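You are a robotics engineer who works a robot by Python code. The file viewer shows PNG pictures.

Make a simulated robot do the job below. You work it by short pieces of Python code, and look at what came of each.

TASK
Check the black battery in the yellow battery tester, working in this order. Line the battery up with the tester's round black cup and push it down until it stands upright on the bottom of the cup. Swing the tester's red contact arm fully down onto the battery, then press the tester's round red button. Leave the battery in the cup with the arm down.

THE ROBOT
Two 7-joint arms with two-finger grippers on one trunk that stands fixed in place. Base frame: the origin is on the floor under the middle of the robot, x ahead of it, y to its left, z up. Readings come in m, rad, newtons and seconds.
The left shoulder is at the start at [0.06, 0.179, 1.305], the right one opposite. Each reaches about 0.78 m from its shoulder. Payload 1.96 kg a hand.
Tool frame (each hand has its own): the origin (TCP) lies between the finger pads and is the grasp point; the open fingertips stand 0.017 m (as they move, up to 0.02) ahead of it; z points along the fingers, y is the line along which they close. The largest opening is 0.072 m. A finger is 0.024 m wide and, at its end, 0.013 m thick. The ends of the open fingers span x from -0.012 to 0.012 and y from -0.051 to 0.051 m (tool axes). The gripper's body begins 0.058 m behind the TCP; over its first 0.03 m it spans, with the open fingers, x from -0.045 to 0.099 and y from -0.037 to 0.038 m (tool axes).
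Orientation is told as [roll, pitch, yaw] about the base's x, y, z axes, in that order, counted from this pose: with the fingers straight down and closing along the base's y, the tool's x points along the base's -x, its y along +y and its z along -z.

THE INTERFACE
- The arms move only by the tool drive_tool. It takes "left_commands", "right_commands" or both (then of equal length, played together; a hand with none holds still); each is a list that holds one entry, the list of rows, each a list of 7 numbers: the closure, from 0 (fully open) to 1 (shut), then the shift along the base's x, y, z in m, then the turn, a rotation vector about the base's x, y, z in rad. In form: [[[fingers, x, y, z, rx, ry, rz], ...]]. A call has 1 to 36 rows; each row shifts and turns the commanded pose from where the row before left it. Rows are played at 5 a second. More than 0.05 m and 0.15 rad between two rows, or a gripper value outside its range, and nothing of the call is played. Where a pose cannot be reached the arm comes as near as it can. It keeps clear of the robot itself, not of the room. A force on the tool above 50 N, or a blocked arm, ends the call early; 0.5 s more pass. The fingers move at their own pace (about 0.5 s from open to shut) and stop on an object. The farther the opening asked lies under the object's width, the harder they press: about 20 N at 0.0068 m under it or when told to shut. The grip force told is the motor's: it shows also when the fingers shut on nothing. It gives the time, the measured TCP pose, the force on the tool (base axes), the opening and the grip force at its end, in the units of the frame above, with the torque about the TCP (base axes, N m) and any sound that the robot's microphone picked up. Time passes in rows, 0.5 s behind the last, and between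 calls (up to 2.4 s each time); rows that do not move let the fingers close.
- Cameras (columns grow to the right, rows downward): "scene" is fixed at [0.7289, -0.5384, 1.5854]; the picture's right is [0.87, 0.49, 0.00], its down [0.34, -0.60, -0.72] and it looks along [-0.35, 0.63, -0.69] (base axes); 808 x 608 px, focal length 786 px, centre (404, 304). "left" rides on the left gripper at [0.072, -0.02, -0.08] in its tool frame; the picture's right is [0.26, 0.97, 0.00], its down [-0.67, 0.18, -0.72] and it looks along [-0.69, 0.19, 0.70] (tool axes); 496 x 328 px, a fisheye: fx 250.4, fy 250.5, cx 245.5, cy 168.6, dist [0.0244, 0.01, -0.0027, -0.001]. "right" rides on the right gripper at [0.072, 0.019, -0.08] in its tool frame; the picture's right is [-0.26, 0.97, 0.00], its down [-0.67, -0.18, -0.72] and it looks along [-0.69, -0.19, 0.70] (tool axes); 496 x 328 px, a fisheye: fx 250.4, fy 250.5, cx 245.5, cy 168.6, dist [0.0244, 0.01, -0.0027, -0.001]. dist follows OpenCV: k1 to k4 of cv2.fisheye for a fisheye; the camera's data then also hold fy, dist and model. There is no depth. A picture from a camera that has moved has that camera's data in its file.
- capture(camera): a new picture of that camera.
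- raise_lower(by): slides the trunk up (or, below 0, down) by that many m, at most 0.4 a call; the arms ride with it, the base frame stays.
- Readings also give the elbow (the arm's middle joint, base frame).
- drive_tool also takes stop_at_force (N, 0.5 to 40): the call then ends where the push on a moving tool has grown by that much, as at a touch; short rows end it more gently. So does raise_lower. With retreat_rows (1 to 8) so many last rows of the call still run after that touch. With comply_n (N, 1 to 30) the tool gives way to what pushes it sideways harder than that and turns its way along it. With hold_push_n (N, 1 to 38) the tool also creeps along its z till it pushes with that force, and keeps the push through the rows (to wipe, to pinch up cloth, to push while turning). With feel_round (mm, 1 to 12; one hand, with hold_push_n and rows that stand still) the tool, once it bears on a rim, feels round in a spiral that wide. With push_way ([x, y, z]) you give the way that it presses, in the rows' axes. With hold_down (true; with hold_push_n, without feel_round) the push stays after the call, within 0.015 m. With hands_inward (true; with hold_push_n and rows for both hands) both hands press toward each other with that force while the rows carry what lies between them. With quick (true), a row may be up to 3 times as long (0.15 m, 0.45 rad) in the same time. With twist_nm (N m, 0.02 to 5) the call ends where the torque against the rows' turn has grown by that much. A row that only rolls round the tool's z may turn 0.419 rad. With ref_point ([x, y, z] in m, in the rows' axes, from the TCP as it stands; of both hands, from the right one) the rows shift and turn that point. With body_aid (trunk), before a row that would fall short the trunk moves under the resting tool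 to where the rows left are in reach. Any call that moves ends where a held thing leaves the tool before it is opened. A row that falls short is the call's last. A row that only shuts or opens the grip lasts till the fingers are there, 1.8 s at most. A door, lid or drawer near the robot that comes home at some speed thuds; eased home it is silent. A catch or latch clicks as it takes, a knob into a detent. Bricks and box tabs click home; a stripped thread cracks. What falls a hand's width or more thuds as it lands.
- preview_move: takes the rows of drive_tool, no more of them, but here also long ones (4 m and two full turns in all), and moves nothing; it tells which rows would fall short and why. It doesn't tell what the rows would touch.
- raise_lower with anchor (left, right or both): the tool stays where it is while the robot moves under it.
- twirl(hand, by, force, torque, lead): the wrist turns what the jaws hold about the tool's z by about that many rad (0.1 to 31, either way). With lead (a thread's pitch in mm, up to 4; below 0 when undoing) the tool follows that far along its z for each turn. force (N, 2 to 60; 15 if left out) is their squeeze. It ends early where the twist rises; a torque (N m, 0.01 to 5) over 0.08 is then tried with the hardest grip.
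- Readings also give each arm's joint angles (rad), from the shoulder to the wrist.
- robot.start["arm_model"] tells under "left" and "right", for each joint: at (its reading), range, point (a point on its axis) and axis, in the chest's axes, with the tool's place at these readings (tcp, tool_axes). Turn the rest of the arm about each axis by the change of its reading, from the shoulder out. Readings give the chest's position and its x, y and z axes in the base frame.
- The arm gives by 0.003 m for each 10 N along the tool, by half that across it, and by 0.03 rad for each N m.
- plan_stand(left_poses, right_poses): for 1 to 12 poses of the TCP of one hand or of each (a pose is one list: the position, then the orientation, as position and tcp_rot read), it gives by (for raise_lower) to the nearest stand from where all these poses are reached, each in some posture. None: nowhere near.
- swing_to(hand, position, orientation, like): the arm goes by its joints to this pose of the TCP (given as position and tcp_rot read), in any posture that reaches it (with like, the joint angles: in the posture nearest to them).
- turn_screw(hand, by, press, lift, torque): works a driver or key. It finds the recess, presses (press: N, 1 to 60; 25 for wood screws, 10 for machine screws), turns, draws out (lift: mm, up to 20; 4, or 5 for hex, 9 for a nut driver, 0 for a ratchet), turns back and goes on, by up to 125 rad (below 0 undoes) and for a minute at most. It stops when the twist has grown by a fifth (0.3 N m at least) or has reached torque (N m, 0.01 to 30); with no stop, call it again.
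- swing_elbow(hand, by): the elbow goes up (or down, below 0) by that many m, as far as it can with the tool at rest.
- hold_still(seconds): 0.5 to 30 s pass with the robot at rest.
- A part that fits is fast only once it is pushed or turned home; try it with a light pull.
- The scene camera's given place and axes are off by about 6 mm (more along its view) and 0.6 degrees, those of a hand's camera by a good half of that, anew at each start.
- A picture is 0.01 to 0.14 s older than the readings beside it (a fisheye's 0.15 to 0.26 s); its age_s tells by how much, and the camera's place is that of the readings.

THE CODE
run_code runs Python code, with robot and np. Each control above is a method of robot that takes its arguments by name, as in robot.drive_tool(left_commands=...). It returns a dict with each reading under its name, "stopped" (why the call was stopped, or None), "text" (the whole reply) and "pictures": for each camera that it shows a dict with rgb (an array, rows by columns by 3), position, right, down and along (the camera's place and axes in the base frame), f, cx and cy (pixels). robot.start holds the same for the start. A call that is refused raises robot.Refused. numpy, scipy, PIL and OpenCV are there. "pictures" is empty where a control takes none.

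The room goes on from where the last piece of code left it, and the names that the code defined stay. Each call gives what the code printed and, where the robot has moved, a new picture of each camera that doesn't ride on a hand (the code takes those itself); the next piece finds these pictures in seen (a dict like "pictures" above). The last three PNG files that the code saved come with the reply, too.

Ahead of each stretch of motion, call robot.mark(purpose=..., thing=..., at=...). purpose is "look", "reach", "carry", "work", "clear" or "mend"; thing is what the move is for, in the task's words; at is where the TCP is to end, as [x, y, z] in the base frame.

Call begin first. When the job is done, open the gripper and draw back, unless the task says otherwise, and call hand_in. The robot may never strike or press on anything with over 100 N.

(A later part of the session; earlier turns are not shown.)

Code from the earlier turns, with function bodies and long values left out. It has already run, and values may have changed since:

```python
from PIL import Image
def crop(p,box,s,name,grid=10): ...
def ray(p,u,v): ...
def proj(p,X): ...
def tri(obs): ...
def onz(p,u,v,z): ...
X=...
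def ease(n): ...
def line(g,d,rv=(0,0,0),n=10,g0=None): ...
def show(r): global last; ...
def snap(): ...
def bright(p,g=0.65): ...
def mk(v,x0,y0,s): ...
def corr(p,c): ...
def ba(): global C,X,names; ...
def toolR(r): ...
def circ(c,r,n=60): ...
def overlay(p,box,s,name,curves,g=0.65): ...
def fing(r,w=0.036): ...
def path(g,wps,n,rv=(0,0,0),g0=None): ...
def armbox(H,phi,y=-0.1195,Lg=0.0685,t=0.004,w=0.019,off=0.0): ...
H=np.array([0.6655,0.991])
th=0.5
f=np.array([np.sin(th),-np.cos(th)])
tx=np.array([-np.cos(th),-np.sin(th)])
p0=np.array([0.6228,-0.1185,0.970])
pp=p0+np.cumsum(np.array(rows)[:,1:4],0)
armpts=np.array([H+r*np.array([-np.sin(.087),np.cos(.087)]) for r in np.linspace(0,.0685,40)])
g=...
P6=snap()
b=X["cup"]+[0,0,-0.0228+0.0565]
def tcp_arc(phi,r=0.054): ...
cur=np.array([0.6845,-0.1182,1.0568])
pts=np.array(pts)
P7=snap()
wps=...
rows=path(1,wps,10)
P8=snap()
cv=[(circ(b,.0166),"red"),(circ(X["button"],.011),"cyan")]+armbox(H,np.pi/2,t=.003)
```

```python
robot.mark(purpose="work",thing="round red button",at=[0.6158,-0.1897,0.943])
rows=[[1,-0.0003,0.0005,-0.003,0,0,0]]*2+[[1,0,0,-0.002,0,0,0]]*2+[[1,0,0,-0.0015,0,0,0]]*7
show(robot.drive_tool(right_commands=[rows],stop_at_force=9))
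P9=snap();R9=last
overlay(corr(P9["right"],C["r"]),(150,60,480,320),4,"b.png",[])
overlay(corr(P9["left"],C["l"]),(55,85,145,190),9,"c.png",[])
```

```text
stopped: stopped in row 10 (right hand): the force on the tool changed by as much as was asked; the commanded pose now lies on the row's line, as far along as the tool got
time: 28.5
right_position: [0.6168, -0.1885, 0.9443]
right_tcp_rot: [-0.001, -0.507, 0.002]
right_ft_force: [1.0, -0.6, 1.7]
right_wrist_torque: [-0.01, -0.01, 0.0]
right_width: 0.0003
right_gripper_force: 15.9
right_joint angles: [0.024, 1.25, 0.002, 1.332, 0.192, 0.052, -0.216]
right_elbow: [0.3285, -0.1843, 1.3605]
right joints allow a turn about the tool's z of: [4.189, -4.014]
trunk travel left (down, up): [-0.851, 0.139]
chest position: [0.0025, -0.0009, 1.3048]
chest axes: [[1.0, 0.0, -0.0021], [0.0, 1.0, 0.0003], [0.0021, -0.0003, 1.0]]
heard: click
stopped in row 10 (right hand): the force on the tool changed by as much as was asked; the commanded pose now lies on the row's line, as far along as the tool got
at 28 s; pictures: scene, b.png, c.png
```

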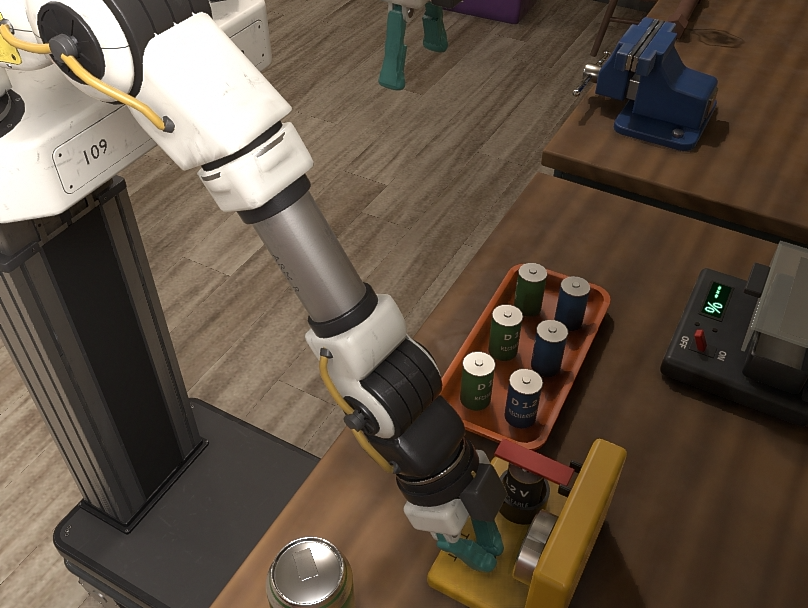

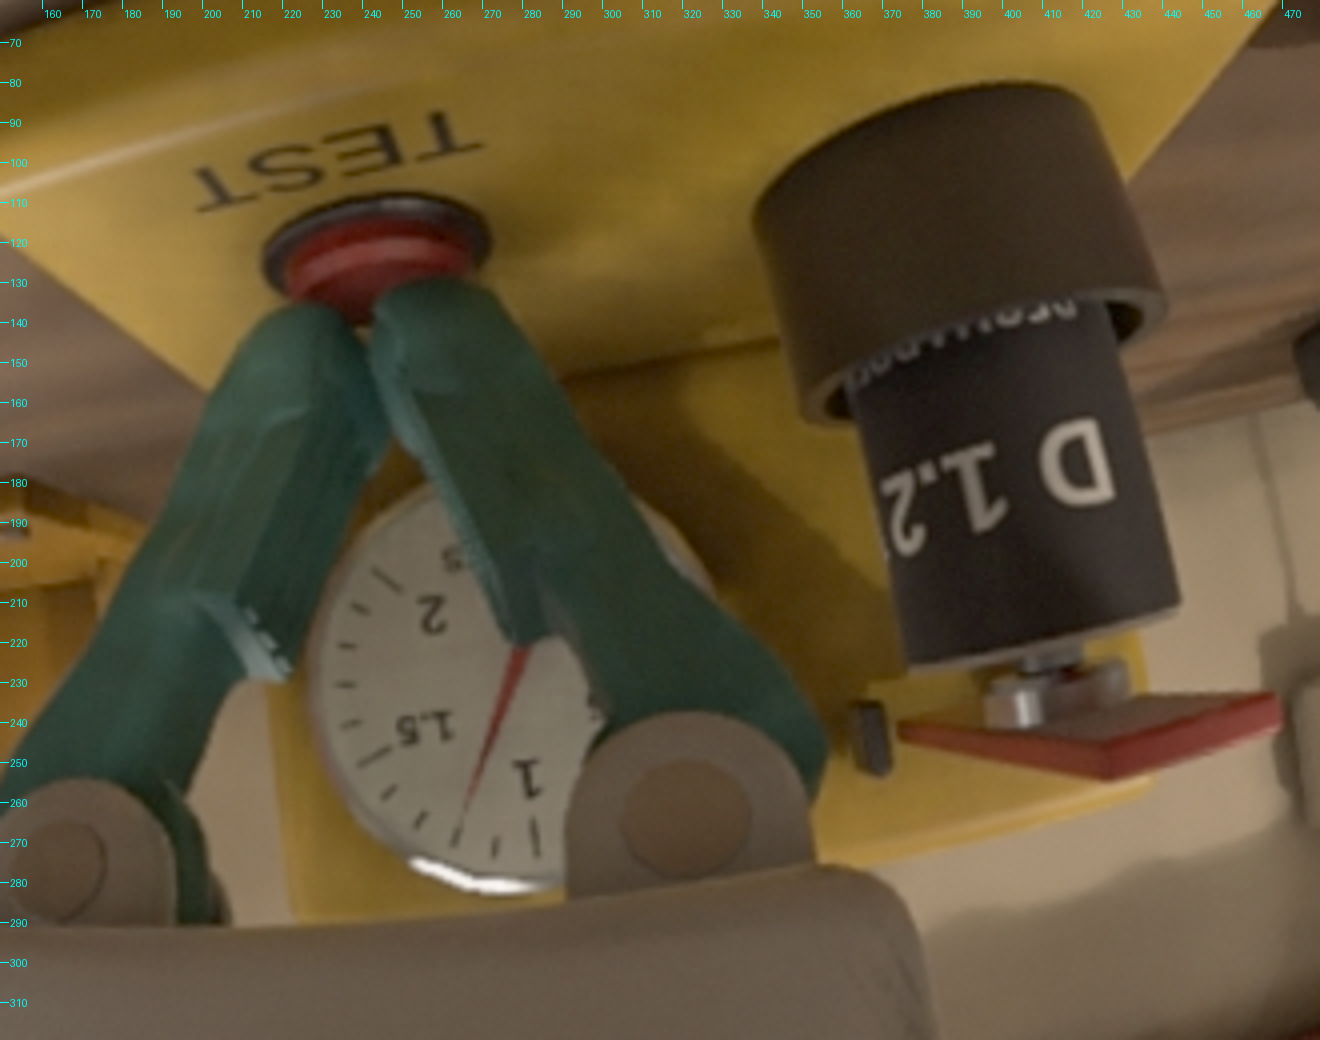

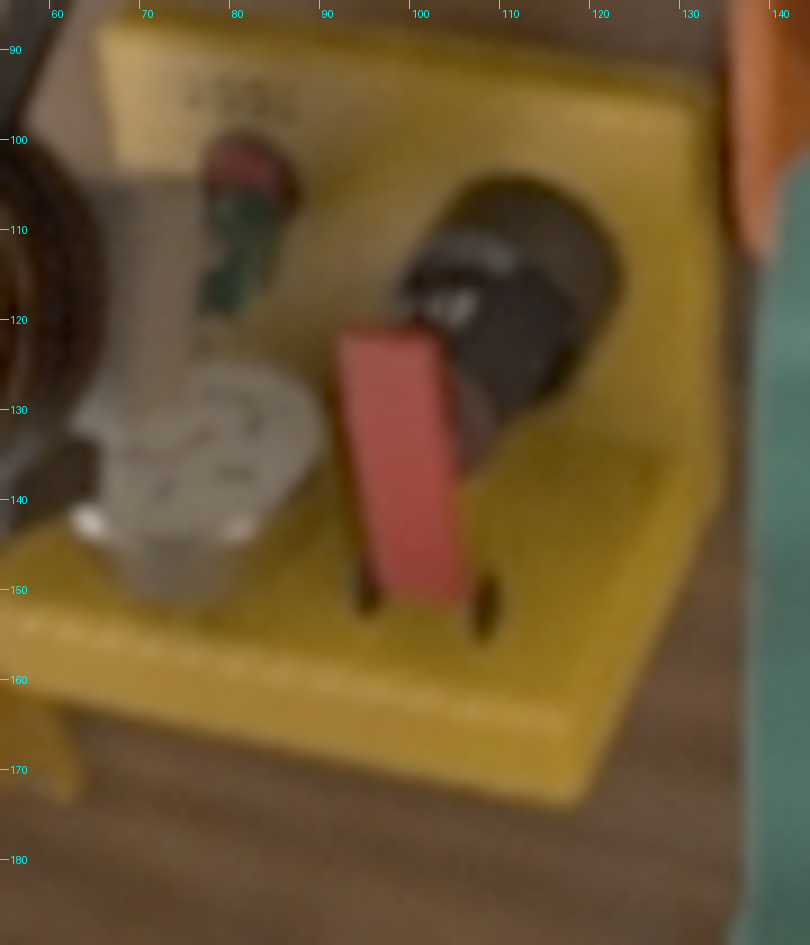

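```python
wps=np.array([[0.6165,-0.189,0.9443],[0.611,-0.189,0.975],[0.575,-0.189,1.05],[0.52,-0.189,1.13]])
rows=path(1,wps,10);pp=wps[0]+np.cumsum(np.array(rows)[:,1:4],0);g=1
for row,q in zip(rows,pp):
    if q[2]>1.03:g=max(0,g-0.25)
    row[0]=g
robot.mark(purpose="clear",thing="round red button",at=list(map(float,wps[-1])))
show(robot.drive_tool(right_commands=[rows]))
P10=snap()
overlay(corr(P10["scene"],C["s"]),(420,410,640,600),5,"a.png",[])
Image.fromarray(P10["right"]["rgb"]).resize((1240,820),Image.BICUBIC).save("b.png")
```

```text
stopped: None
time: 30.9
right_position: [0.5181, -0.1903, 1.1304]
right_tcp_rot: [-0.005, -0.502, 0.004]
right_ft_force: [-0.3, 0.1, 1.0]
right_wrist_torque: [0.01, -0.01, -0.01]
right_width: 0.0721
right_gripper_force: 0.0
right_joint angles: [0.005, 0.476, -0.026, 2.039, 0.178, 0.127, -0.199]
right_elbow: [0.2162, -0.1807, 1.5304]
right joints allow a turn about the tool's z of: [4.189, -4.014]
trunk travel left (down, up): [-0.851, 0.139]
chest position: [0.0021, 0.0002, 1.3045]
chest axes: [[1.0, 0.0, -0.0015], [0.0, 1.0, 0.0002], [0.0015, -0.0002, 1.0]]
at 31 s; pictures: scene, a.png, b.png
```

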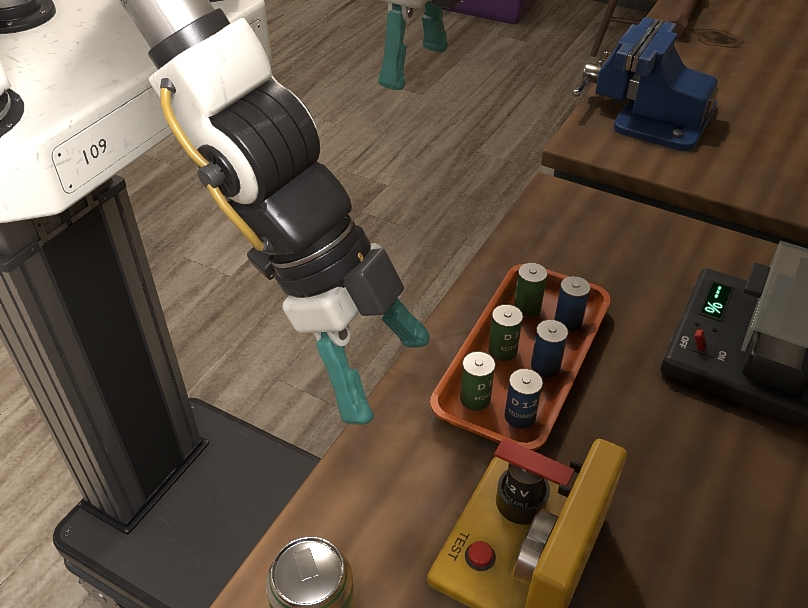

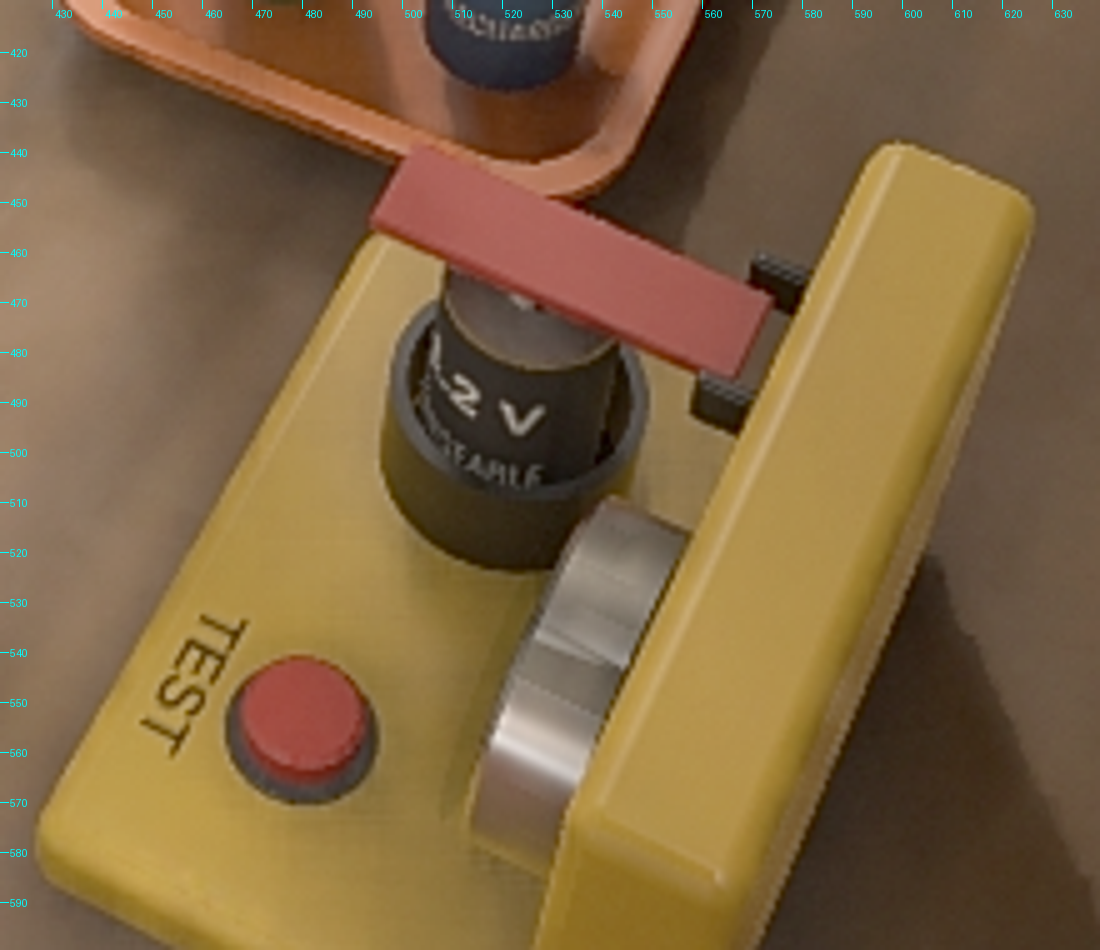

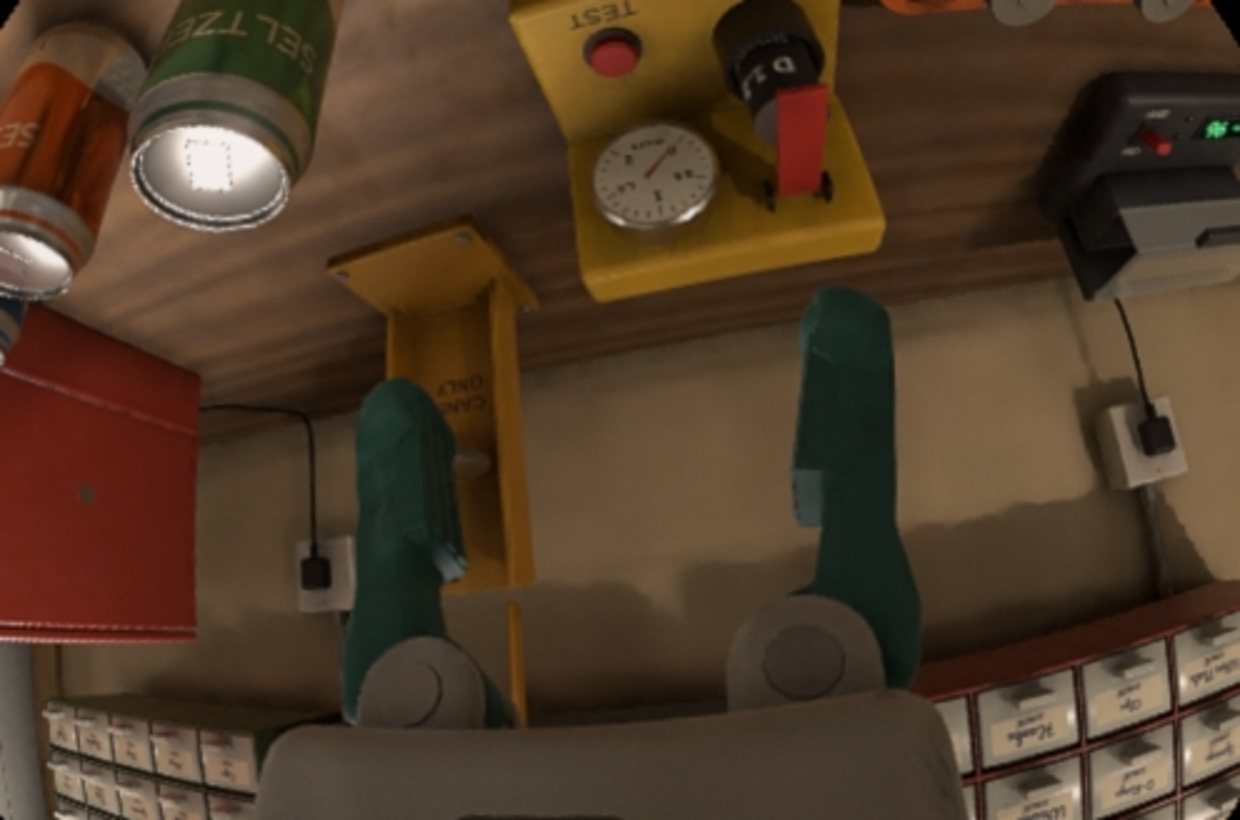

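Request:
hand_in()

```text
Handed in.
```

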